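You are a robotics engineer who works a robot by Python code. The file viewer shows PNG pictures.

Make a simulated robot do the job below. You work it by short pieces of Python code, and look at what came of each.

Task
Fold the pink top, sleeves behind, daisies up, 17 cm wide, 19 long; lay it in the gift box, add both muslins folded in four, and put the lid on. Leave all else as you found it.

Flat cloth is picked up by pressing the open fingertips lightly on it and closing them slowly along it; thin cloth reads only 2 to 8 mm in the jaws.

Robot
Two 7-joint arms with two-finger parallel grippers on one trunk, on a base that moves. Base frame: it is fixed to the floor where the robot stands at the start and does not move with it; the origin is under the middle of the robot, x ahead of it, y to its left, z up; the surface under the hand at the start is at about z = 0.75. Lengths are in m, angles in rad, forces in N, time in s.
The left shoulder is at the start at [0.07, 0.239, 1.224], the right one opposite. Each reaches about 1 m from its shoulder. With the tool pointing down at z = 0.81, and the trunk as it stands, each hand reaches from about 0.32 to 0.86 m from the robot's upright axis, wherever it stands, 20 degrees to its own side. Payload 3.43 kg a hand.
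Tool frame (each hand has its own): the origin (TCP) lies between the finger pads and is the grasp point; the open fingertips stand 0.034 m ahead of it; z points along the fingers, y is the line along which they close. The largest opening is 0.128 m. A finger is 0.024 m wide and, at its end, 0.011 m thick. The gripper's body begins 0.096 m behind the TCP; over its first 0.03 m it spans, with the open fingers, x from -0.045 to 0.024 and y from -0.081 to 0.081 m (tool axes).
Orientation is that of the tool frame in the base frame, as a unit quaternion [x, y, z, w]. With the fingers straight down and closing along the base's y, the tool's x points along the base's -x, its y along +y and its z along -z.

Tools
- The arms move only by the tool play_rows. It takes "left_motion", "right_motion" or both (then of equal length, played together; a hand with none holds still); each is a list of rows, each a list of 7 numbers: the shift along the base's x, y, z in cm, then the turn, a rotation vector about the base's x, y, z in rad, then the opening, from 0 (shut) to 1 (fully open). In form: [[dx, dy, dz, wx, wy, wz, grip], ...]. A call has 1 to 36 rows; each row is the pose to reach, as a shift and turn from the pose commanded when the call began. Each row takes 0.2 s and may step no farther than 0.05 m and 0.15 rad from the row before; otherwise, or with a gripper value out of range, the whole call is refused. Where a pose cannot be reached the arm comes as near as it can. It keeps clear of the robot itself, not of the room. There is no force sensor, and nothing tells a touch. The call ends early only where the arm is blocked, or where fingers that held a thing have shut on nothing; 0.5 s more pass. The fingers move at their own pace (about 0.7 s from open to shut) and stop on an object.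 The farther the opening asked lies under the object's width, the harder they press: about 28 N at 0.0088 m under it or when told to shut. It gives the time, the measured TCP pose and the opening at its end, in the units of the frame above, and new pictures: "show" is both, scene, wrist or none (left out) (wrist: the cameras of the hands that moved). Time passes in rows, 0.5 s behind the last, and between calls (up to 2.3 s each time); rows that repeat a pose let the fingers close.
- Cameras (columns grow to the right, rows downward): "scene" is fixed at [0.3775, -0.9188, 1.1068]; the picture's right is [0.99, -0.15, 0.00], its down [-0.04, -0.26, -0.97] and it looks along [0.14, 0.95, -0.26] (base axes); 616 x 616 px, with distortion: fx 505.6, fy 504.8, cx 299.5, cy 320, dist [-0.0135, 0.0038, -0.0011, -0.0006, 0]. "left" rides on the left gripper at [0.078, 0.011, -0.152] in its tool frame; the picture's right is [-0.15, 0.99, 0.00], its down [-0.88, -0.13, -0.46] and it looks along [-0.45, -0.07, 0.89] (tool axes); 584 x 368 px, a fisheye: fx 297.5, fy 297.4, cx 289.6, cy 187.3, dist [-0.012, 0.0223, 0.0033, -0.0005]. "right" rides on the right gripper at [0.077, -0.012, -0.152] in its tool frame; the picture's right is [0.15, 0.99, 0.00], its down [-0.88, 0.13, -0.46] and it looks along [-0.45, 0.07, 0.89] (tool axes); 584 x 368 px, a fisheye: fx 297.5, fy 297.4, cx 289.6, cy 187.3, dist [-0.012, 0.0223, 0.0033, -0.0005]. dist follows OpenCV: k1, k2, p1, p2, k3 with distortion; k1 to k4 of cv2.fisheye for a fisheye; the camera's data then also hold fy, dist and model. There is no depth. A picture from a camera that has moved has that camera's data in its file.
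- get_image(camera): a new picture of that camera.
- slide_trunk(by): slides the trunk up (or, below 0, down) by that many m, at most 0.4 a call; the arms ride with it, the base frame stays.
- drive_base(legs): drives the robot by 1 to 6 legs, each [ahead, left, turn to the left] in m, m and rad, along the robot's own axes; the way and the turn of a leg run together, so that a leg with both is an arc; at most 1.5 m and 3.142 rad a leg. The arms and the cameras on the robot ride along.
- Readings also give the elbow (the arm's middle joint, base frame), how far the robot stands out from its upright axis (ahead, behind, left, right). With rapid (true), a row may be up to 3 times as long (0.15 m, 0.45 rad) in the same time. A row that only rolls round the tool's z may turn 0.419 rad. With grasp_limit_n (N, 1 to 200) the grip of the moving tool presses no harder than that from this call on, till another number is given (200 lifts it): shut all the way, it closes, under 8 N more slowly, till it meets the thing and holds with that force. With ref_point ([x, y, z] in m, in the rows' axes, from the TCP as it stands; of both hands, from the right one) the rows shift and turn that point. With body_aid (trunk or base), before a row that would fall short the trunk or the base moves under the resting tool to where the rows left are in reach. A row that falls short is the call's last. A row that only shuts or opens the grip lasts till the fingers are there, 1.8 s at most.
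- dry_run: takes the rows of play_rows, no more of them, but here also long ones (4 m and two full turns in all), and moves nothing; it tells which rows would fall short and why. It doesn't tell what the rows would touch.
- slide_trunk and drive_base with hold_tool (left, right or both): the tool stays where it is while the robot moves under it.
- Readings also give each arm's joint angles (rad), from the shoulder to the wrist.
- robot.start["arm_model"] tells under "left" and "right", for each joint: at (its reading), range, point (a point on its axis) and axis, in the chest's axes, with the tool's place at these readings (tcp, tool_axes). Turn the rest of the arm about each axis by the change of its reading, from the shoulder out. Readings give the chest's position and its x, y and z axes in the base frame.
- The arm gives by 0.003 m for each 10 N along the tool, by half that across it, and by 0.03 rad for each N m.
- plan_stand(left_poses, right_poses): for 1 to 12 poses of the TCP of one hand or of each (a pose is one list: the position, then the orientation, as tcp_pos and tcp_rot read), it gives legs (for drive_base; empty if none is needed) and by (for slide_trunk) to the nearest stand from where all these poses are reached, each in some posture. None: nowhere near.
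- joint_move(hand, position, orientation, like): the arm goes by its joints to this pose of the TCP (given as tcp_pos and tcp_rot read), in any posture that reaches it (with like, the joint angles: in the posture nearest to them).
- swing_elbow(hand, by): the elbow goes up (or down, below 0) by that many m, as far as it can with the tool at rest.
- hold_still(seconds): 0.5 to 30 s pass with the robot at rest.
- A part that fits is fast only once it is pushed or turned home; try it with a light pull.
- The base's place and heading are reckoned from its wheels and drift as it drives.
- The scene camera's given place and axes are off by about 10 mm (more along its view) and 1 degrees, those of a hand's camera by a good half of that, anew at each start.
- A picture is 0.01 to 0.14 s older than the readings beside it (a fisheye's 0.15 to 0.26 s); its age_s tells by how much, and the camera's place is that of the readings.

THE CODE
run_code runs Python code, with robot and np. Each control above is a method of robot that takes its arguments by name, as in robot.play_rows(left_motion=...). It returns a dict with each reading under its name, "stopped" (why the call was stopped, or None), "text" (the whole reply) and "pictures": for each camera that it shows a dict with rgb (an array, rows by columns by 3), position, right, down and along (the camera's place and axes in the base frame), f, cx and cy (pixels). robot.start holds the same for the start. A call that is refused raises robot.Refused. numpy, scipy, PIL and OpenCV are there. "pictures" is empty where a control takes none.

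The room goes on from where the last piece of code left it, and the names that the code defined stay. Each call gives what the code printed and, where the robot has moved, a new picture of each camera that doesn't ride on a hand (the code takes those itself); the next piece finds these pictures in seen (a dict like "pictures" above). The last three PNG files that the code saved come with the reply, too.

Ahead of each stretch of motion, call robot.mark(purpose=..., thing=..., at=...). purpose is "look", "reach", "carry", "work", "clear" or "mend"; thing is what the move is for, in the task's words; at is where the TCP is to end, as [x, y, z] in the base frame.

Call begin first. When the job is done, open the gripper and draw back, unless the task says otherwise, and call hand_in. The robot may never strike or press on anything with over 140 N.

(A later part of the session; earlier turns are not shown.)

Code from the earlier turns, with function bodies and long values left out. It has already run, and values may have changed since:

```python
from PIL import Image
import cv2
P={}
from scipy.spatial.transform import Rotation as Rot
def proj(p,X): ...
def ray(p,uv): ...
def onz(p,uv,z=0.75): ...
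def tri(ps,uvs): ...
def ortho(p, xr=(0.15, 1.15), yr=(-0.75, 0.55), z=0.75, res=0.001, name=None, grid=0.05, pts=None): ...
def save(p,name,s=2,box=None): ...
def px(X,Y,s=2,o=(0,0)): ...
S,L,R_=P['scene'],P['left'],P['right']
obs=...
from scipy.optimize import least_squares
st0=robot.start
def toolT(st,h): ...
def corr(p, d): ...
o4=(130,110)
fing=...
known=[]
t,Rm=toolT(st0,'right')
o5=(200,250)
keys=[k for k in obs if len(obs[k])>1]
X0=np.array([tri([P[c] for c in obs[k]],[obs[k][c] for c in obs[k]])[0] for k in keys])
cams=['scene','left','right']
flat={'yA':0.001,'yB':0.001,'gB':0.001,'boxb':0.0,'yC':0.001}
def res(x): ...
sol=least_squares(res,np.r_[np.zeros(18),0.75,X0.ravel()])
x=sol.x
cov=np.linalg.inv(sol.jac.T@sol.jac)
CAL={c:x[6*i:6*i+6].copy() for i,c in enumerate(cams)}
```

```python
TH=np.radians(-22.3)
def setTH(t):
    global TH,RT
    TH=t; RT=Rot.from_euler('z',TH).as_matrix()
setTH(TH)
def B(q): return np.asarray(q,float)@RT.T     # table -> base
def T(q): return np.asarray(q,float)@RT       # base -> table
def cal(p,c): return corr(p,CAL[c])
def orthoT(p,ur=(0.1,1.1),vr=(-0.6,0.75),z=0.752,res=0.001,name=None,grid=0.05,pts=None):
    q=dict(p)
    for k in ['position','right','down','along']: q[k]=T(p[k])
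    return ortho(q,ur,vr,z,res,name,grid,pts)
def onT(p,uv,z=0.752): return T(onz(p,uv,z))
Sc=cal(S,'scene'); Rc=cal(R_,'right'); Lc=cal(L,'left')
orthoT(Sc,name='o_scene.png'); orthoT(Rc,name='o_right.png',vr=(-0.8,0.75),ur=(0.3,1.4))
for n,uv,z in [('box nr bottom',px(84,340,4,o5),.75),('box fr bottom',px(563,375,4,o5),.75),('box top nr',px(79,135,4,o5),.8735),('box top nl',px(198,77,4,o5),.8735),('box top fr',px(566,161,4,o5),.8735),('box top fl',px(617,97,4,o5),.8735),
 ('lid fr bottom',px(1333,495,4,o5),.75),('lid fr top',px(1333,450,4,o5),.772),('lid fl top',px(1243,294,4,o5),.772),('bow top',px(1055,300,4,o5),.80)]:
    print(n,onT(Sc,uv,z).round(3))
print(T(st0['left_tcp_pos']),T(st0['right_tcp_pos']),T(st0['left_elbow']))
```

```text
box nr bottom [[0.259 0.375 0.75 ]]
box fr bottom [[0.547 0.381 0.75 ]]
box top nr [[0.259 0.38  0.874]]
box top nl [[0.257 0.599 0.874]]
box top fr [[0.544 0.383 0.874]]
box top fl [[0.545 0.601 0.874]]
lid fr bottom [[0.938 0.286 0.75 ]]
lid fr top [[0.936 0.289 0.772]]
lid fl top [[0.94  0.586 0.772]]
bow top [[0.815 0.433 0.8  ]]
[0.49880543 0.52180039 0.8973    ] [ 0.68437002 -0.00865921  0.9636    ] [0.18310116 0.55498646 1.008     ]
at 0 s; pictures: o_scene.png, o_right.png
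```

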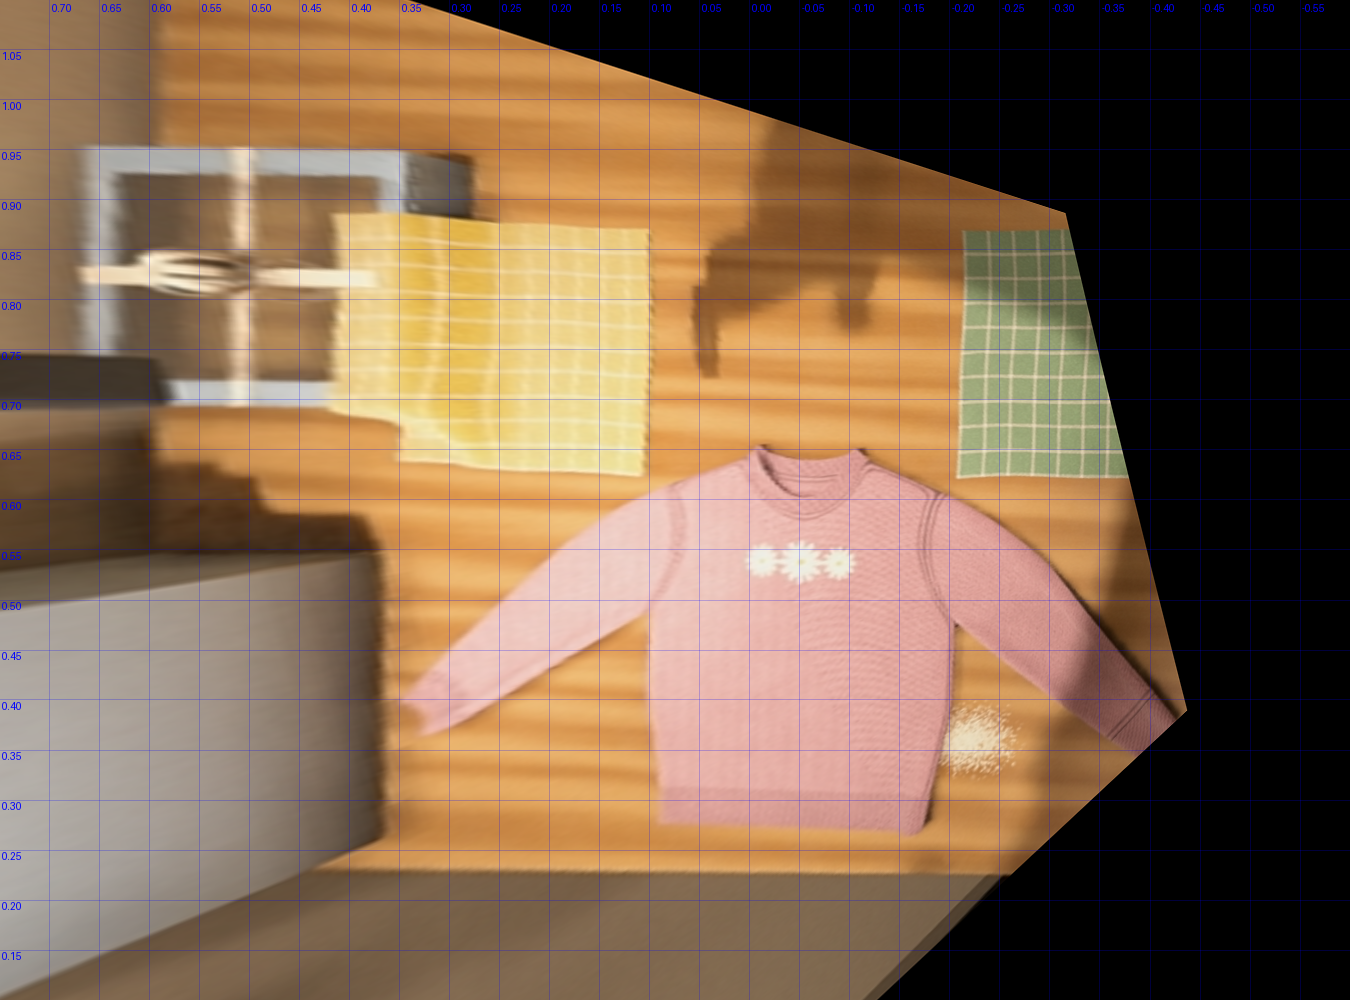

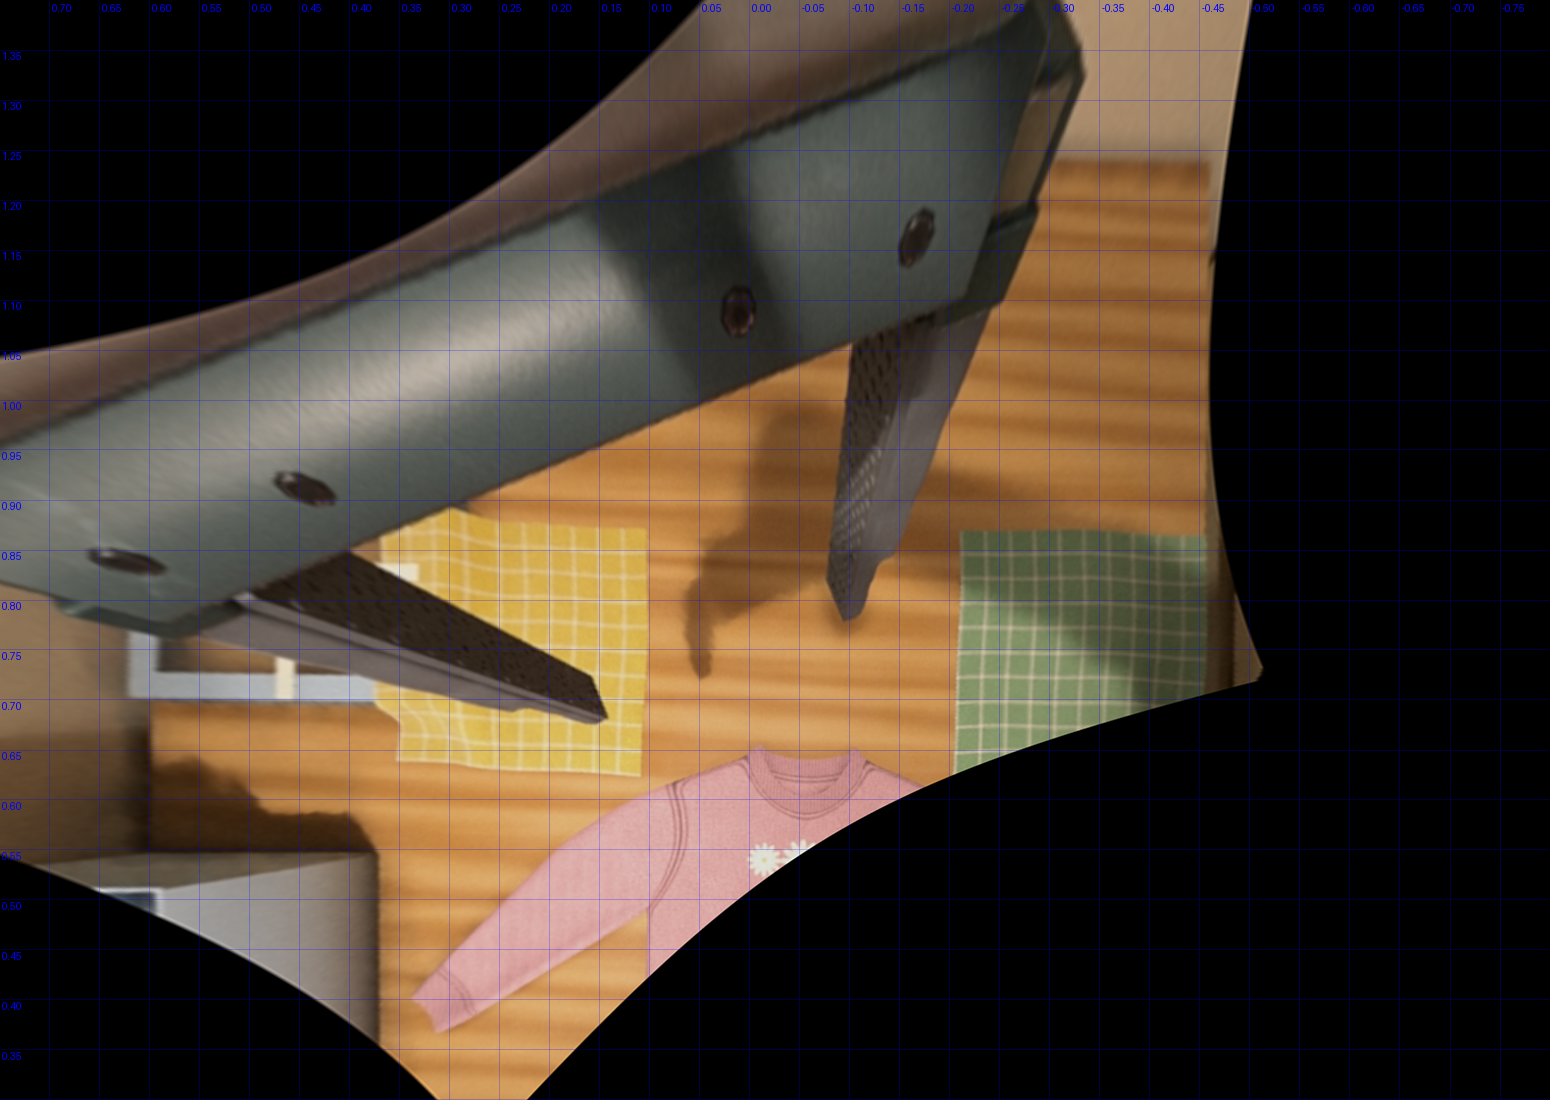

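```python
AM=st0['arm_model']
def fk(h,q,full=False):
    m=AM[h]; Rm=np.eye(3); t=np.zeros(3); pts=[]; axs=[]
    for i in range(7):
        p=np.array(m['point'][i]); a=np.array(m['axis'][i]); a=a/np.linalg.norm(a)
        pts.append(Rm@p+t); axs.append(Rm@a)
        Ri=Rot.from_rotvec(a*(q[i]-m['at'][i])).as_matrix()
        t=Rm@(p-Ri@p)+t; Rm=Rm@Ri
    tcp=Rm@np.array(m['tcp'])+t; Rt=Rm@np.array(m['tool_axes']).T
    return (tcp,Rt,np.array(pts),np.array(axs)) if full else (tcp,Rt)
def Rtool(yaw,tilt=None):
    # table frame; yaw deg about z from 'camera towards robot, closing along v'; tilt: rotvec (deg) in table axes applied afterwards
    Rm=Rot.from_euler('z',yaw,degrees=True).as_matrix()@np.diag([-1.,1,-1])
    if tilt is not None: Rm=Rot.from_rotvec(np.radians(tilt)).as_matrix()@Rm
    return Rm
def ik(h,pos,Rm,q0,chest,w=0.02):
    # pos,Rm in the table frame, robot square to the table, chest position in table frame
    rg=np.array(AM[h]['range']); mid=rg.mean(1); half=(rg[:,1]-rg[:,0])/2
    def f(q):
        t,Rt=fk(h,q)
        return np.r_[(t+chest-pos)*100,Rot.from_matrix(Rt@Rm.T).as_rotvec()*30,w*10*((q-mid)/half)**3,w*(q-q0)]
    s=least_squares(f,np.clip(q0,rg[:,0]+1e-3,rg[:,1]-1e-3),bounds=(rg[:,0],rg[:,1]))
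    t,Rt,pts,_=fk(h,s.x,True)
    return s.x,np.linalg.norm(s.fun[:6])/100,pts[3]+chest
qL=np.array(AM['left']['at']); qR=np.array(AM['right']['at']); qRf=qR+np.array([0,0,0,0,np.pi,0,np.pi]); qRf[5]*=-1
ch=np.array([-0.135,0.04,1.2233])
for nm,h,pos,yaw,q0 in [('sh','left',(0.6,0.07,.784),-90,qL),('sh','right',(0.6,-0.18,.784),90,qRf),('sh','right',(0.6,-0.18,.784),-90,qR),
  ('hi','left',(0.6,0.17,1.2),-90,qL),('hi','right',(0.6,-0.08,1.2),90,qRf),('hi','left',(0.5,0.17,1.2),-90,qL),
  ('lay','left',(0.27,0.17,.79),-90,qL),('lay','right',(0.27,-0.08,.79),90,qRf),('lay','right',(0.27,-0.08,.79),-90,qR),
  ('side','right',(0.29,0.2,.784),0,qRf),('side','right',(0.29,0.2,.784),0,qR),('side','left',(0.6,0.2,.784),0,qL),('side','left',(0.29,-0.1,.784),0,qL)]:
    for dz in [0,0.12]:
        q,e,el=ik(h,np.array(pos),Rtool(yaw),q0,ch+[0,0,dz]); print(nm,h,yaw,dz,q.round(2),round(e,4),el.round(2))
r=robot.dry_run(left_motion=[[0,0,5,0,0,0,1],[-5,-20,8,0,0,-1,0.4]],right_motion=[[0,0,0,0,0,0,1],[0,0,0,0,0,1.2,0.4]]); print(r)
```

```text
sh left -90 0 [ 1.24  0.06 -1.49  0.79  1.3  -1.39 -0.82] 0.0 [0.34 0.27 1.09]
sh left -90 0.12 [ 1.08 -0.2  -1.17  0.18  0.99 -1.18 -1.17] 0.0047 [0.3  0.16 1.16]
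sh right 90 0 [ 1.25  0.42 -1.51  1.02  1.36 -1.36 -0.95] 0.0 [ 0.31 -0.34  1.1 ]
sh right 90 0.12 [ 1.05  0.26 -1.34  0.67  1.18 -1.24 -1.16] 0.0 [ 0.3  -0.28  1.14]
sh right -90 0 [ 1.3   0.42 -1.65  1.02 -1.68  1.29 -0.94] 0.0 [ 0.32 -0.34  1.12]
sh right -90 0.12 [ 1.12  0.27 -1.58  0.67 -1.74  1.15 -1.13] 0.0 [ 0.31 -0.28  1.16]
hi left -90 0 [ 1.94  0.25 -1.74  0.95  1.9  -1.73 -0.88] 0.0 [0.32 0.36 1.37]
hi left -90 0.12 [ 1.76  0.32 -1.7   1.11  1.77 -1.59 -0.79] 0.0 [0.34 0.38 1.42]
hi right 90 0 [ 1.94  0.24 -1.74  0.94  1.91 -1.72 -0.88] 0.0 [ 0.33 -0.27  1.37]
hi right 90 0.12 [ 1.77  0.3  -1.71  1.11  1.78 -1.59 -0.78] 0.0 [ 0.34 -0.3   1.42]
hi left -90 0 [ 2.03  0.44 -1.75  1.45  1.98 -1.65 -0.58] 0.0 [0.29 0.43 1.4 ]
hi left -90 0.12 [ 1.83  0.48 -1.73  1.58  1.8  -1.53 -0.5 ] 0.0 [0.31 0.45 1.44]
lay left -90 0 [ 1.2   0.62 -1.77  2.21  1.08 -1.43  0.09] 0.0 [0.27 0.5  1.09]
lay left -90 0.12 [ 0.88  0.6  -1.66  1.99  0.85 -1.4  -0.09] 0.0 [0.22 0.49 1.11]
lay right 90 0 [ 1.22  0.59 -1.79  2.21  1.09 -1.42  0.11] 0.0 [ 0.28 -0.41  1.09]
lay right 90 0.12 [ 0.9   0.57 -1.69  1.98  0.86 -1.39 -0.06] 0.0 [ 0.22 -0.4   1.11]
lay right -90 0 [ 1.24  0.59 -1.81  2.21 -2.05  1.41  0.12] 0.0 [ 0.28 -0.41  1.1 ]
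lay right -90 0.12 [ 0.96  0.57 -1.77  1.98 -2.26  1.34 -0.02] 0.0 [ 0.24 -0.4   1.12]
side right 0 0 [ 1.21 -0.08 -1.75  1.63  1.2  -1.46  1.77] 0.0 [ 0.33 -0.13  1.07]
side right 0 0.12 [ 0.91 -0.08 -1.67  1.41  0.93 -1.44  1.57] 0.0 [ 0.26 -0.13  1.08]
side right 0 0 [ 1.27 -0.09 -1.82  1.63 -1.88  1.38 -1.35] 0.0 [ 0.33 -0.13  1.09]
side right 0 0.12 [ 1.02 -0.1  -1.82  1.41 -2.09  1.33 -1.49] 0.0 [ 0.29 -0.12  1.12]
side left 0 0 [ 1.24  0.32 -1.5   0.99  1.33 -1.38  0.68] 0.0 [0.33 0.38 1.09]
side left 0 0.12 [ 1.04  0.16 -1.3   0.62  1.12 -1.26  0.46] 0.0 [0.3  0.32 1.14]
side left 0 0 [ 1.21 -0.04 -1.75  1.69  1.2  -1.46  1.77] 0.0 [0.33 0.23 1.07]
side left 0 0.12 [ 0.91 -0.04 -1.67  1.46  0.92 -1.45  1.57] 0.0 [0.27 0.23 1.08]
{'stopped': None, 'text': 'right hand would fall short: row 2 (row 2: joint 7 at its end (1 is at the shoulder); short by 0.0 m and 0.419 rad; another posture of the arm reaches the last pose; with body_aid the robot looks for a place from which the rows are in reach)', 'right hand would fall short': 'row 2 (row 2: joint 7 at its end (1 is at the shoulder); short by 0.0 m and 0.419 rad; another posture of the arm reaches the last pose; with body_aid the robot looks for a place from which the rows are in reach)', 'pictures': {}}
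at 0 s; pictures: scene
```

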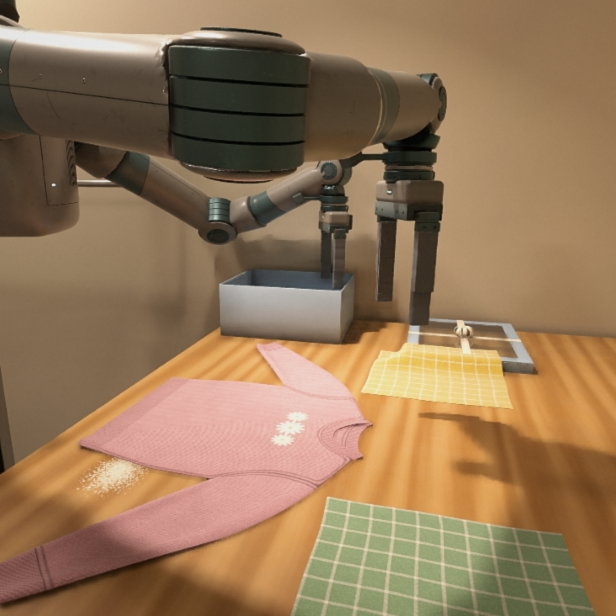

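```python
from scipy.spatial.transform import Slerp
ST=st0; CMD={}; GR={'left':1.0,'right':1.0}
def sync(r,hands=('left','right')):
    for h in hands:
        t,Rm=toolT(r,h); CMD[h]=(T(t),RT.T@Rm)
sync(st0)
TIP=0.034
def show(r):
    global ST
    ST=r
    print('t',r['time'],'stopped',r['stopped'])
    for h in ['left','right']:
        t,Rm=toolT(r,h); c=CMD[h]
        print(' ',h,'tip',(T(t+Rm[:,2]*TIP)).round(4),'err mm',((T(t)-c[0])*1000).round(1),'rot',np.degrees(Rot.from_matrix(RT.T@Rm@c[1].T).as_rotvec()).round(1),'w',r[h+'_gripper_width'],'q',np.round(r[h+'_joint angles'],2),'elb',T(r[h+'_elbow']).round(2))
    extra=[k for k in r if k not in st0]
    for k in extra: print('  ',k,r[k])
def cur(h): return (CMD[h][0]+CMD[h][1][:,2]*TIP,CMD[h][1],GR[h])
def mkrows(h,poses):
    # poses: list of (tip position in table frame, R, grip)
    p0,R0=CMD[h]; rows=[]
    for p,Rm,g in poses:
        tcp=np.asarray(p)-Rm[:,2]*TIP
        rows.append([float(v) for v in list(B(tcp-p0)*100)+list(B(Rot.from_matrix(Rm@R0.T).as_rotvec()))+[g]])
    return rows
def interp(a,b,s):
    Rm=Rot.from_rotvec(s*Rot.from_matrix(b[1]@a[1].T).as_rotvec()).as_matrix()@a[1]
    return (np.asarray(a[0])*(1-s)+np.asarray(b[0])*s,Rm,a[2]*(1-s)+b[2]*s)
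def seglen(a,b,v,w): return max(np.linalg.norm((np.asarray(a[0])-a[1][:,2]*TIP)-(np.asarray(b[0])-b[1][:,2]*TIP))/v,Rot.from_matrix(b[1]@a[1].T).magnitude()/w,1e-6)
def path(W,v=0.04,w=0.13,ease=2,start=None,rnd=0.0):
    # W: {hand:[waypoints]} equal counts; returns synchronised poses, eased at both ends, corners optionally rounded
    hs=list(W); Q={h:[start[h] if start else cur(h)]+list(W[h]) for h in hs}; n=len(Q[hs[0]])-1
    Ls=np.array([max(seglen(Q[h][i],Q[h][i+1],v,w) for h in hs) for i in range(n)]); C=np.r_[0,np.cumsum(Ls)]
    N=max(1,int(np.ceil(C[-1]+ease*0.999)))
    sp=np.array([min(1,(i+1)/(ease+1),(N-i)/(ease+1)) for i in range(N)])
    while sp.sum()<C[-1]-1e-9:
        N+=1; sp=np.array([min(1,(i+1)/(ease+1),(N-i)/(ease+1)) for i in range(N)])
    ss=np.cumsum(sp)/sp.sum()*C[-1]
    def at(h,s):
        s=min(max(s,0),C[-1]); i=min(np.searchsorted(C,s,side='right')-1,n-1); return interp(Q[h][i],Q[h][i+1],min(1,(s-C[i])/Ls[i]))
    out={}
    for h in hs:
        out[h]=[]
        for s in ss:
            q=at(h,s); rr=min(rnd,s,C[-1]-s)
            if rr>1e-6: q=(np.mean([at(h,s+d)[0] for d in np.linspace(-rr,rr,7)],0),q[1],q[2])
            out[h].append(q)
    return out
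def cat(*ps): return {h:sum([p[h] for p in ps],[]) for h in ps[0]}
def last(p): return {h:p[h][-1] for h in p}
def dry(p):
    n=len(next(iter(p.values()))); idx=np.unique(np.linspace(0,n-1,min(n,36)).round().astype(int))
    print('dry',n,robot.dry_run(**{h+'_motion':mkrows(h,[p[h][i] for i in idx]) for h in p})['text'])
def play(p,**kw):
    n=len(next(iter(p.values())))
    for a in range(0,n,36):
        r=robot.play_rows(**{h+'_motion':mkrows(h,p[h][a:a+36]) for h in p},**kw)
        for h in p:
            q=p[h][a:a+36][-1]; CMD[h]=(np.asarray(q[0])-q[1][:,2]*TIP,q[1]); GR[h]=q[2]
        if r['stopped'] or 'short' in r['text']:
            print(r['text']); show(r); sync(r,list(p)); raise RuntimeError('stopped')
    show(r); return r
def mark(purpose,thing,tip): robot.mark(purpose=purpose,thing=thing,at=[float(v) for v in B(np.asarray(tip,float)+[0,0,TIP])])
HIST=[]
def pic(c):
    r=robot.get_image(camera=c); p=r['pictures'][c]; HIST.append((c,p,dict(ST))); return cal(p,c)
STAND=np.array([-0.11,0.02,0])
OP=0.036/0.128
mark('reach','pink top',(0.595,0.07,0.75))
p0=cur('left')
# final pose relative to the robot (robot's axes = base axes for now)
rel=np.array([0.595,0.07,0.90])-STAND
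goal=(T(rel),RT.T@Rtool(-90),OP)
up=(p0[0]+[-0.003,0,0.05],p0[1],1.0)
mid=interp(up,goal,0.45); mid=(np.r_[mid[0][:2],0.925],mid[1],mid[2])
pp=path({'left':[up,mid,goal]},v=0.045,w=0.14)
dry(pp); r=play(pp)
d=B(STAND)-np.array(r['robot x, y, heading'])*[1,1,0]
# an arc: chord is turned by half of the turn
half=TH/2; chord=Rot.from_euler('z',-half).apply(d)*(half/np.sin(half))
print('leg',chord,TH)
r=robot.drive_base(legs=[[float(chord[0]),float(chord[1]),float(TH)]]); print(r['text']); sync(r); show(r)
print(T(np.r_[r['robot x, y, heading'][:2],0]))
```

```text
dry 15 every row is in reach
time: 0.9
left_tcp_pos: [0.6582, 0.2905, 0.9009]
left_tcp_rot: [0.0, 1.0, -0.002, -0.004]
left_gripper_width: 0.1218
left_joint angles: [0.906, 0.543, -0.641, 1.555, 0.942, -2.019, 0.595]
left_elbow: [0.382, 0.444, 1.012]
right_tcp_pos: [0.6301, -0.2682, 0.9633]
right_tcp_rot: [0.0, 1.0, 0.0, -0.002]
right_gripper_width: 0.1281
right_joint angles: [1.349, 0.759, -1.293, 1.703, -1.716, 1.714, -2.231]
right_elbow: [0.396, -0.511, 1.159]
left joints allow a turn about the tool's z of: [3.665, -2.269]
trunk travel left (down, up): [-0.703, 0.237]
robot x, y, heading: [0.0013, -0.0017, 0.0]
stands out: [0.72, 0.3, 0.53, 0.59]
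chest position: [0.0047, -0.0011, 1.2232]
chest axes: [[1.0, 0.0002, -0.0038], [-0.0002, 1.0, 0.001], [0.0038, -0.001, 1.0]]
stopped in row 3 (left hand): the arm was blocked; the commanded pose is now the measured one
t 0.9 stopped stopped in row 3 (left hand): the arm was blocked; the commanded pose is now the measured one
  left tip [0.4985 0.5183 0.8669] err mm [-134.6  204.8  -33.1] rot [-0.   0.6 90. ] w 0.1218 q [ 0.91  0.54 -0.64  1.56  0.94 -2.02  0.6 ] elb [0.18 0.56 1.01]
  right tip [ 0.6846 -0.0091  0.9293] err mm [ 0.4 -0.4 -0.3] rot [ 0.1  0.1 -0. ] w 0.1281 q [ 1.35  0.76 -1.29  1.7  -1.72  1.71 -2.23] elb [ 0.56 -0.32  1.16]
   left joints allow a turn about the tool's z of [3.665, -2.269]
   stopped in row 3 (left hand) the arm was blocked; the commanded pose is now the measured one
Traceback (most recent call last):
  File "code8", line 77, in <module>
    dry(pp); r=play(pp)
               ~~~~^^^^
  File "code8", line 61, in play
    print(r['text']); show(r); sync(r,list(p)); raise RuntimeError('stopped')
                                                ^^^^^^^^^^^^^^^^^^^^^^^^^^^^^
RuntimeError: stopped
at 1 s; pictures: scene
```

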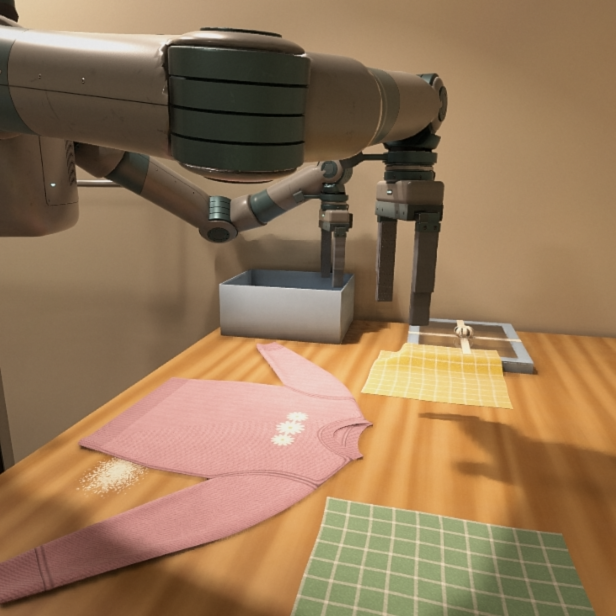

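```python
print(np.round(mkrows('left',pp['left'][:5]),3))
pl=pic('left'); ps=pic('scene')
save(pl,'z1.png',2)
a=ps['rgb'].astype(int); b=S['rgb'].astype(int)
Image.fromarray(np.clip(np.abs(a-b)*5,0,255).astype(np.uint8)).resize((1232,1232)).save('z2.png')
save(ps,'z3.png',4,box=(60,120,380,350))
print(T(np.array(ST['chest position'])+fk('left',ST['left_joint angles'],True)[2]).round(3))
```

```text
[[ 5.100e-02  3.320e-01  1.060e+00  4.000e-03 -8.000e-03 -0.000e+00
   1.000e+00]
 [-1.070e-01  3.970e-01  3.901e+00  4.000e-03 -8.000e-03 -0.000e+00
   1.000e+00]
 [ 1.900e-01 -1.296e+00  4.822e+00  4.000e-03 -8.000e-03 -1.100e-01
   9.500e-01]
 [ 5.980e-01 -3.365e+00  5.042e+00  3.000e-03 -8.000e-03 -2.430e-01
   8.890e-01]
 [ 1.006e+00 -5.433e+00  5.261e+00  2.000e-03 -9.000e-03 -3.750e-01
   8.280e-01]]
[[ 0.002  0.177  1.224]
 [-0.027  0.247  1.224]
 [ 0.029  0.341  1.156]
 [ 0.186  0.555  1.013]
 [ 0.295  0.56   1.043]
 [ 0.496  0.518  1.142]
 [ 0.496  0.518  1.087]]
at 1 s; pictures: z1.png, z2.png, z3.png
```

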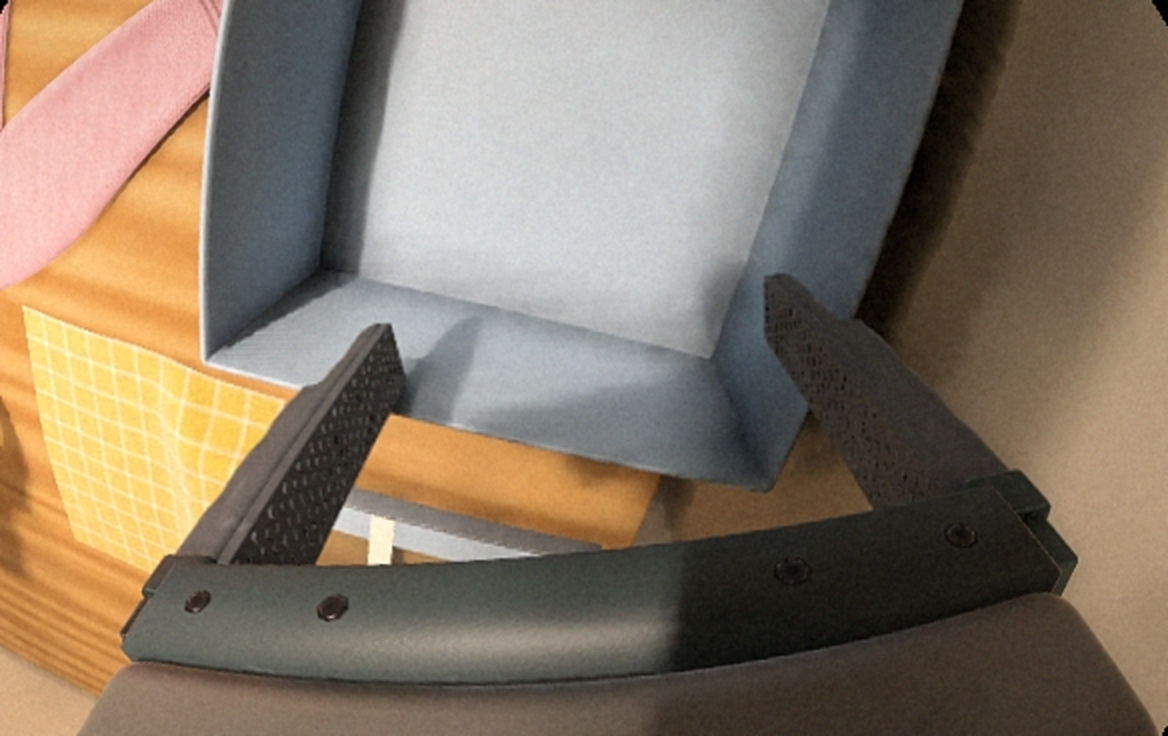

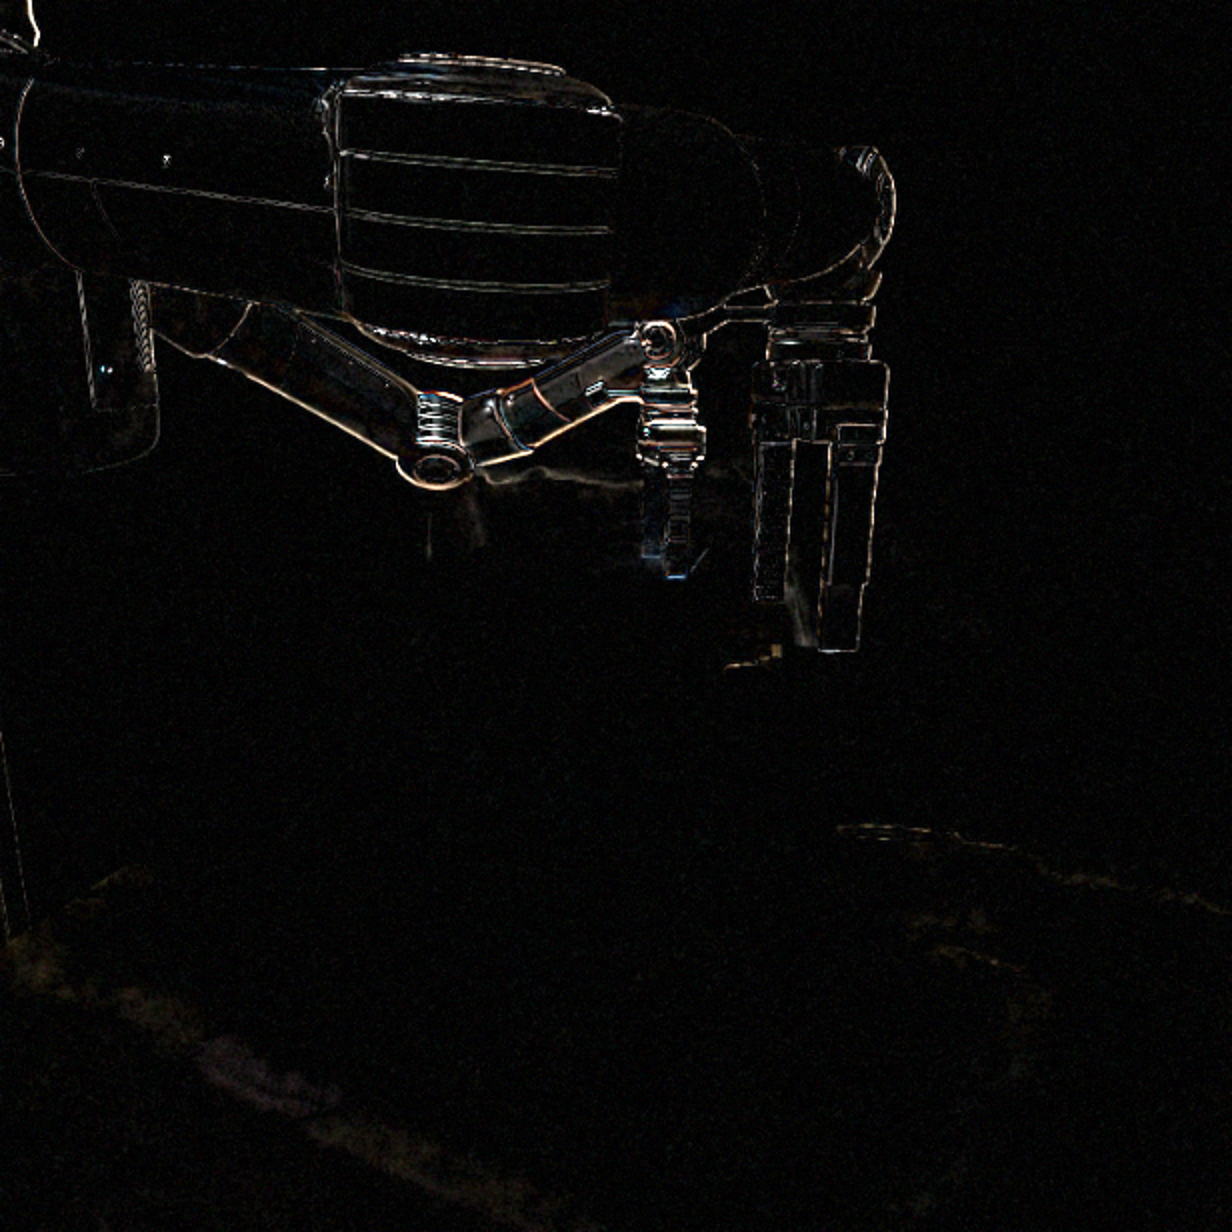

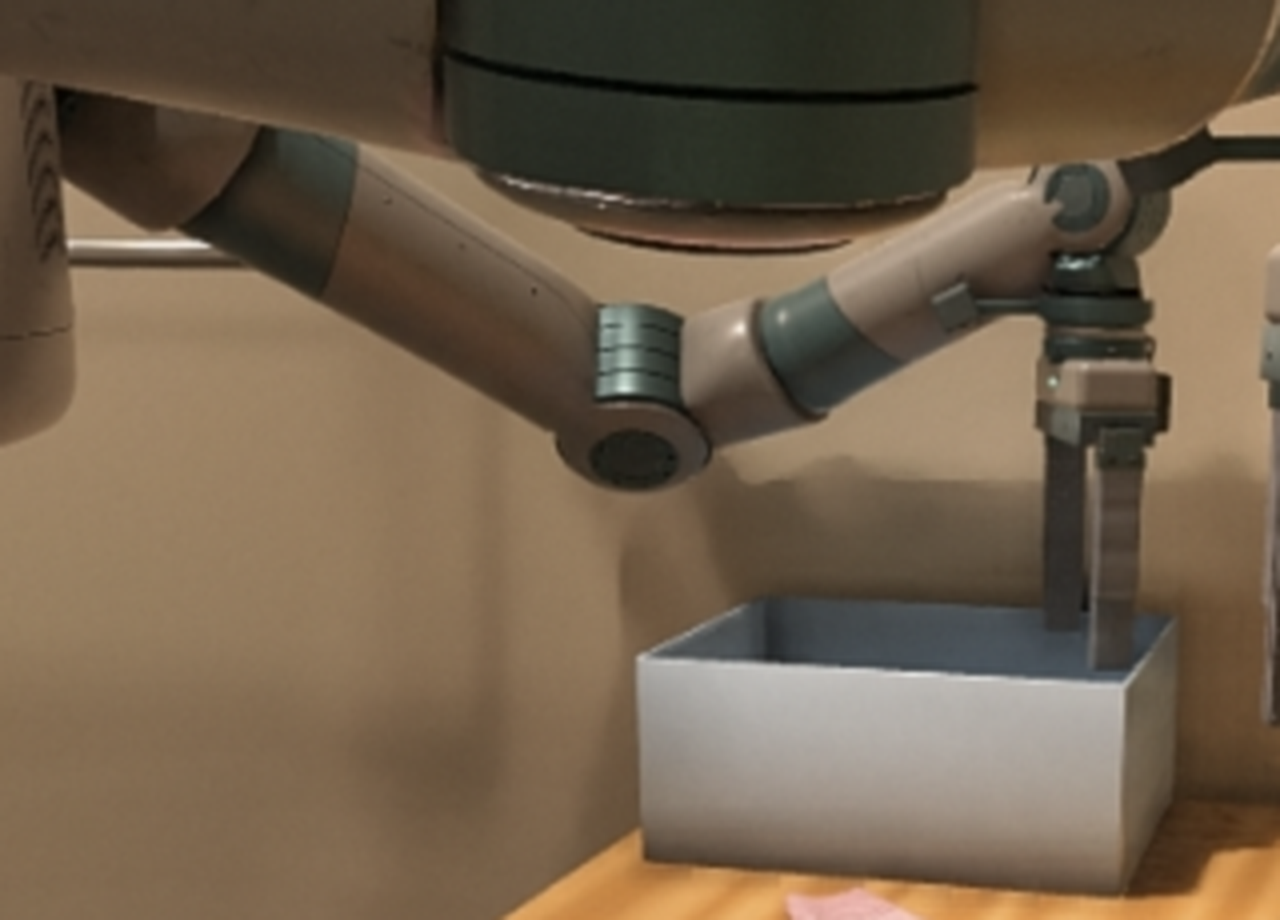

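```python
def onv(p,uv,v):
    o=T(p['position']); d=T(ray(p,uv)[0]); return o+d*(v-o[1])/d[1]
print('rail',onv(ps,(80,183),0.57).round(3),onv(ps,(120,183.5),0.57).round(3),'post shadow',onv(ps,px(490,600,4,(60,120)),0.63).round(3))
GR['left']=0.95
STAND=np.array([-0.11,0.0,0])
mark('reach','pink top',(0.595,0.07,0.75))
r=robot.slide_trunk(by=0.025); sync(r); show(r)
if not r['stopped']:
    d=B(STAND)-np.array(r['robot x, y, heading'])*[1,1,0]
    half=TH/2; chord=Rot.from_euler('z',-half).apply(d)*(half/np.sin(half))
    print('leg',chord,TH)
    r=robot.drive_base(legs=[[float(chord[0]),float(chord[1]),float(TH)]]); print(r['text']); sync(r); show(r)
    print(T(np.r_[r['robot x, y, heading'][:2],0]))
```

```text
rail [-0.225  0.57   1.097] [-0.1    0.57   1.097] post shadow [0.042 0.63  0.856]
t 2.0 stopped None
  left tip [0.498  0.5182 0.8914] err mm [0. 0. 0.] rot [0. 0. 0.] w 0.122 q [ 0.9   0.55 -0.64  1.56  0.94 -2.02  0.6 ] elb [0.18 0.56 1.04]
  right tip [ 0.6842 -0.0098  0.9542] err mm [0. 0. 0.] rot [0. 0. 0.] w 0.1281 q [ 1.35  0.76 -1.29  1.71 -1.72  1.71 -2.23] elb [ 0.56 -0.32  1.18]
leg [-0.11024172  0.0229307   0.        ] -0.3892084231947355
time: 4.5
left_tcp_pos: [0.6175, 0.0439, 0.9255]
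left_tcp_rot: [0.206, 0.979, 0.001, -0.003]
left_gripper_width: 0.122
left_joint angles: [0.902, 0.546, -0.639, 1.566, 0.939, -2.021, 0.599]
left_elbow: [0.427, 0.296, 1.035]
right_tcp_pos: [0.3661, -0.4557, 0.9884]
right_tcp_rot: [0.206, 0.979, -0.001, -0.002]
right_gripper_width: 0.1281
right_joint angles: [1.351, 0.761, -1.293, 1.709, -1.716, 1.714, -2.227]
right_elbow: [0.053, -0.585, 1.184]
trunk travel left (down, up): [-0.728, 0.212]
robot x, y, heading: [-0.1008, 0.0446, -0.413]
stands out: [0.72, 0.3, 0.53, 0.59]
chest position: [-0.0969, 0.041, 1.2476]
chest axes: [[0.9146, -0.4042, -0.0045], [0.4042, 0.9147, 0.0001], [0.004, -0.0019, 1.0]]
t 4.5 stopped None
  left tip [0.5544 0.275  0.8915] err mm [0. 0. 0.] rot [0. 0. 0.] w 0.122 q [ 0.9   0.55 -0.64  1.57  0.94 -2.02  0.6 ] elb [0.28 0.44 1.03]
  right tip [ 0.5115 -0.2828  0.9544] err mm [0. 0. 0.] rot [0. 0. 0.] w 0.1281 q [ 1.35  0.76 -1.29  1.71 -1.72  1.71 -2.23] elb [ 0.27 -0.52  1.18]
[-0.11018488  0.00301517  0.        ]
at 5 s; pictures: scene
```

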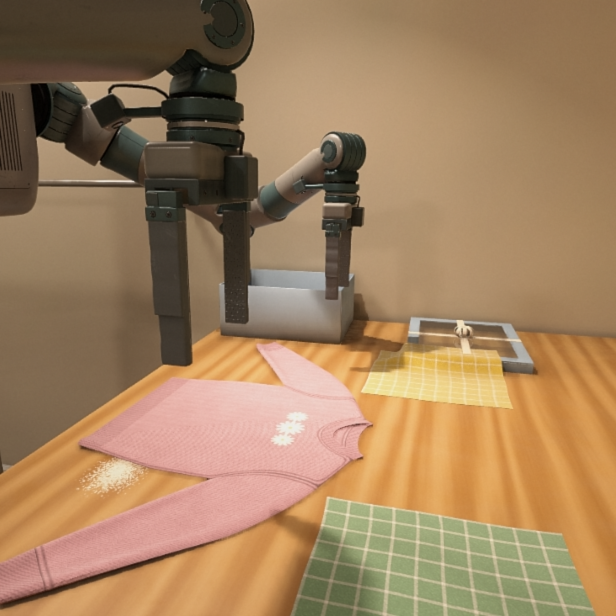

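```python
pl=pic('left'); pr=pic('right'); ps=pic('scene')
orthoT(pl,name='z1.png',ur=(0.2,1.0),vr=(-0.3,0.7)); orthoT(pr,name='z2.png',ur=(0.2,1.0),vr=(-0.6,0.4))
def chestT(): return T(ST['chest position'])
for h,pos,yaw,q0 in [('left',(0.598,0.07,.88),-90,qL),('right',(0.592,-0.177,.88),90,qRf)]:
    q,e,el=ik(h,np.array(pos),Rtool(yaw),q0,chestT()); print(h,q.round(2),e,el.round(2))
```

```text
left [ 1.38  0.26 -1.61  1.18  1.44 -1.42 -0.64] 4.875359680610892e-06 [0.37 0.32 1.17]
right [ 1.39  0.47 -1.63  1.31  1.45 -1.4  -0.72] 3.8771533398717716e-06 [ 0.35 -0.4   1.18]
at 5 s; pictures: z1.png, z2.png
```

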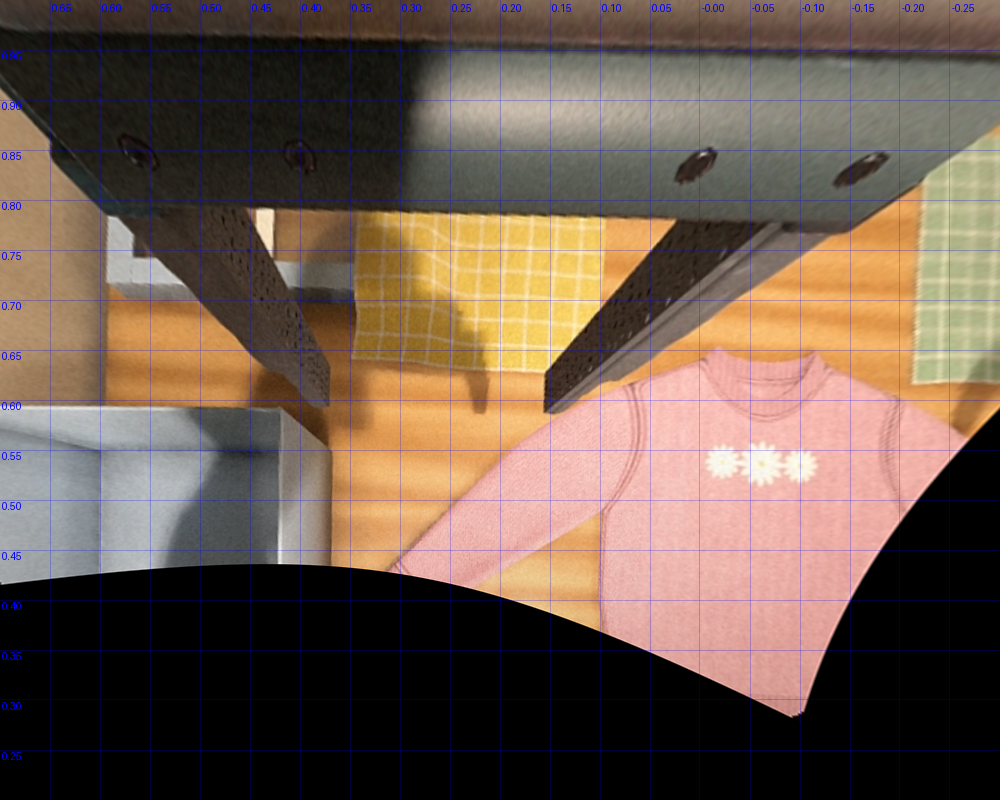

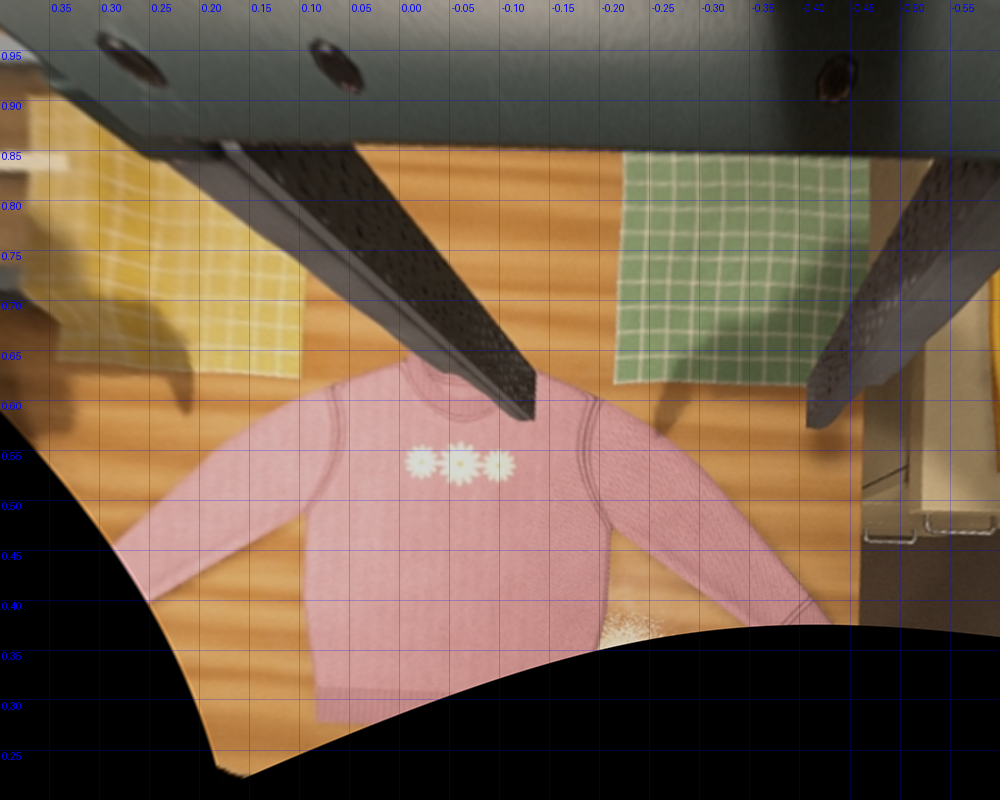

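```python
save(pr,'z1.png',2)
def se2(p,d):
    # move camera p by the planar motion d=(du,dv,dth) (table frame, about the point (0.5,0))
    q=dict(p); Rz=Rot.from_euler('z',d[2]).as_matrix(); c=B([0.5,0,0])
    q['position']=Rz@(p['position']-c)+c+B([d[0],d[1],0])
    for k in ['right','down','along']: q[k]=Rz@p[k]
    return q
def feat(im):
    g=cv2.cvtColor(im,cv2.COLOR_RGB2LAB).astype(np.float32)
    g=cv2.GaussianBlur(g,(0,0),1.5)-cv2.GaussianBlur(g,(0,0),8); return g
def register(pa,pb,regions,z=0.752,srch=0.025):
    # planar shift of each region between camera pa and pb
    out=[]
    for (u,v,hw) in regions:
        A=feat(orthoT(pa,(u-hw,u+hw-1e-6),(v-hw,v+hw-1e-6),z)); Bm=feat(orthoT(pb,(u-hw-srch,u+hw+srch-1e-6),(v-hw-srch,v+hw+srch-1e-6),z))
        m=cv2.matchTemplate(Bm,A,cv2.TM_CCOEFF_NORMED); _,mx,_,(c,r_)=cv2.minMaxLoc(m)
        def sub(a,b,c_): return 0.5*(a-c_)/(a-2*b+c_)
        try: dr=sub(m[r_-1,c],m[r_,c],m[r_+1,c]); dc=sub(m[r_,c-1],m[r_,c],m[r_,c+1])
        except: dr=dc=0
        out.append((u,v,srch-(r_+dr)*0.001,srch-(c+dc)*0.001,mx))
    return np.array(out)
def fitse2(o):
    A=[];b=[]
    for u,v,du,dv,_ in o: A+=[[1,0,-v],[0,1,u-0.5]]; b+=[du,dv]
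    d=np.linalg.lstsq(np.array(A),np.array(b),rcond=None)[0]; return d,(np.array(A)@d-b)
regs=[(0.538,-0.052,0.035),(0.63,0.11,0.035),(0.625,-0.21,0.035),(0.49,0.10,0.03),(0.48,-0.205,0.03),(0.41,-0.39,0.025),(0.30,0.09,0.025)]
o=register(ps,pr,regs); print(o.round(4)); d,e=fitse2(o); print(d,e.round(4))
o2=register(ps,pl,[regs[0],regs[2],regs[3],(0.64,0.345,0.03),(0.63,-0.05,0.04)]); print(o2.round(4)); print(fitse2(o2))
```

```text
[[ 5.380e-01 -5.200e-02 -1.800e-03 -9.100e-03  9.539e-01]
 [ 6.300e-01  1.100e-01 -2.100e-03 -7.500e-03  9.240e-01]
 [ 6.250e-01 -2.100e-01 -6.100e-03 -6.800e-03  8.389e-01]
 [ 4.900e-01  1.000e-01 -4.000e-04 -8.100e-03  8.148e-01]
 [ 4.800e-01 -2.050e-01 -1.000e-04 -5.200e-03  7.764e-01]
 [ 4.100e-01 -3.900e-01  1.000e-02  7.000e-03  7.225e-01]
 [ 3.000e-01  9.000e-02 -1.400e-03 -6.800e-03  7.600e-01]]
[-0.00071682 -0.00520485  0.00532915] [ 0.0014  0.0041  0.0008  0.003   0.0065  0.0023 -0.0008  0.0029  0.0005
 -0.0001 -0.0086 -0.0127  0.0003  0.0005]
[[ 5.380e-01 -5.200e-02 -1.900e-03 -1.050e-02  9.348e-01]
 [ 6.250e-01 -2.100e-01 -5.700e-03 -6.200e-03  7.937e-01]
 [ 4.900e-01  1.000e-01 -3.000e-04 -6.900e-03  6.355e-01]
 [ 6.400e-01  3.450e-01  2.500e-03 -2.900e-03  6.500e-01]
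 [ 6.300e-01 -5.000e-02 -2.900e-03 -1.150e-02  4.904e-01]]
(array([-0.00197078, -0.00660527, -0.01188655]), array([-0.00065147,  0.00346629,  0.00123474, -0.00192255, -0.00051337,
        0.00045012, -0.00038689, -0.00537784,  0.00031699,  0.00338397]))
at 5 s; pictures: z1.png
```

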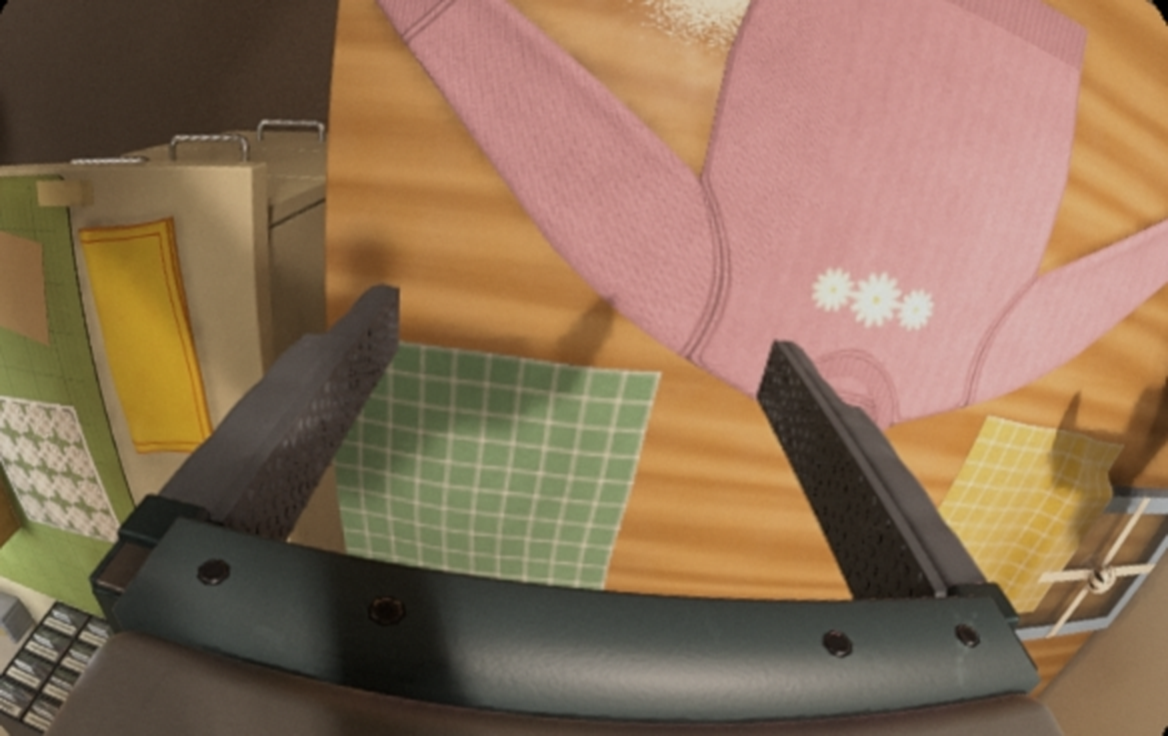

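```python
SE2=np.array([-0.002,-0.008,-0.01])
def pic(c):
    r=robot.get_image(camera=c); p=r['pictures'][c]; HIST.append((c,p,dict(ST))); p=cal(p,c)
    return se2(p,SE2) if c=='scene' else p
YL,YR=-92,88
gL=np.array([0.596,0.060,0.75]); gR=np.array([0.584,-0.190,0.75])
qg,e,el=ik('right',gR+[0,0,0.10+TIP],Rtool(YR),qRf,chestT())
q0=np.array(ST['right_joint angles'])
for s in np.linspace(0,1,9):
    t,Rm=fk('right',q0+(qg-q0)*s); print((t+Rm[:,2]*TIP+chestT()).round(2),end=' ')
mark('reach','pink top',gR)
try:
    r=robot.joint_move(hand='right',position=[float(v) for v in B(gR+[0,0,0.10+TIP])],orientation=[float(v) for v in Rot.from_matrix(RT@Rtool(YR)).as_quat()],like=[float(v) for v in qg])
    sync(r); show(r)
except robot.Refused as ex: print('refused',ex)
```

```text
[ 0.52 -0.27  0.96] [ 0.5  -0.12  0.98] [ 0.52 -0.02  1.06] [0.59 0.03 1.14] [0.69 0.01 1.17] [ 0.77 -0.05  1.12] [ 0.79 -0.12  1.01] [ 0.72 -0.17  0.9 ] [ 0.58 -0.19  0.85] t 11.4 stopped None
  left tip [0.5547 0.2751 0.8911] err mm [0. 0. 0.] rot [0. 0. 0.] w 0.122 q [ 0.9   0.55 -0.64  1.57  0.94 -2.02  0.6 ] elb [0.28 0.44 1.04]
  right tip [ 0.5842 -0.1899  0.8497] err mm [0. 0. 0.] rot [0. 0. 0.] w 0.1281 q [ 1.43  0.48 -1.66  1.35  1.47 -1.38 -0.68] elb [ 0.34 -0.42  1.19]
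at 11 s; pictures: scene
```

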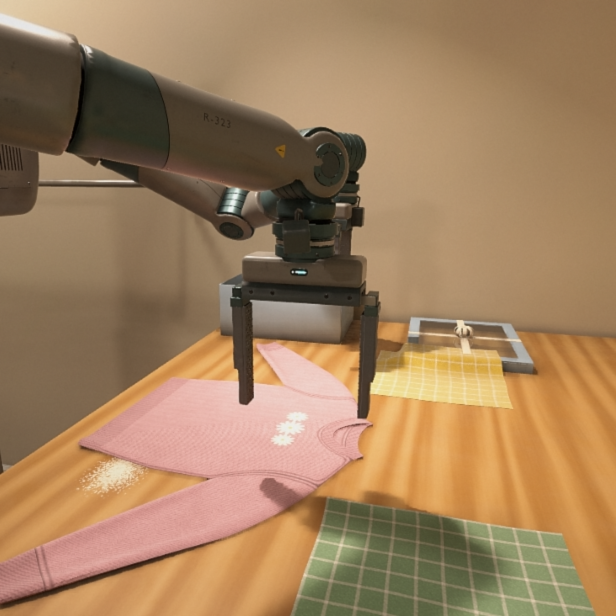

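```python
pr_hi=pic('right')
mark('reach','pink top',gL)
pp=path({'left':[(gL+[0,0.02,0.07],Rtool(YL+8),OP+0.05),(gL+[0,0,0.03],Rtool(YL),OP)],'right':[(gR+[0,0,0.06],Rtool(YR),OP+0.05),(gR+[0,0,0.03],Rtool(YR),OP)]},v=0.04,w=0.14,rnd=0.7)
dry(pp); r=play(pp)
pl=pic('left'); pr=pic('right')
def two(a,b,name):
    Image.fromarray(np.vstack([cv2.resize(x['rgb'],None,fx=1.8,fy=1.8,interpolation=cv2.INTER_CUBIC) for x in (a,b)])).save(name)
two(pl,pr,'z1.png')
def ortho2(ps_,ur,vr,name,res=0.0005,z=0.753,pts=None,grid=0.02):
    ims=[]
    for p in ps_:
        orthoT(p,ur,vr,z,res,'tmp.jpg',grid,pts); ims.append(np.array(Image.open('tmp.jpg')))
    Image.fromarray(np.vstack(ims) if ims[0].shape[1]>=ims[0].shape[0] else np.hstack(ims)).save(name)
ortho2([pl,pr,pr_hi],(0.5,0.68),(-0.28,0.16),'z2.png',pts=[gL,gR])
```

```text
dry 14 every row is in reach
t 15.6 stopped None
  left tip [0.595  0.0598 0.781 ] err mm [-0.9 -0.1  1. ] rot [-0.1  0.1  0.1] w 0.0351 q [ 1.1   0.24 -1.22  1.16  1.06 -1.58 -0.74] elb [0.35 0.3  1.07]
  right tip [ 0.5839 -0.1903  0.7797] err mm [ 0.  -0.3 -0.3] rot [ 0.1  0.1 -0.1] w 0.0351 q [ 1.32  0.45 -1.68  1.26  1.42 -1.3  -0.71] elb [ 0.34 -0.41  1.15]
   left joints allow a turn about the tool's z of [2.269, -4.363]
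   right joints allow a turn about the tool's z of [3.84, -2.269]
at 16 s; pictures: scene, z1.png, z2.png
```

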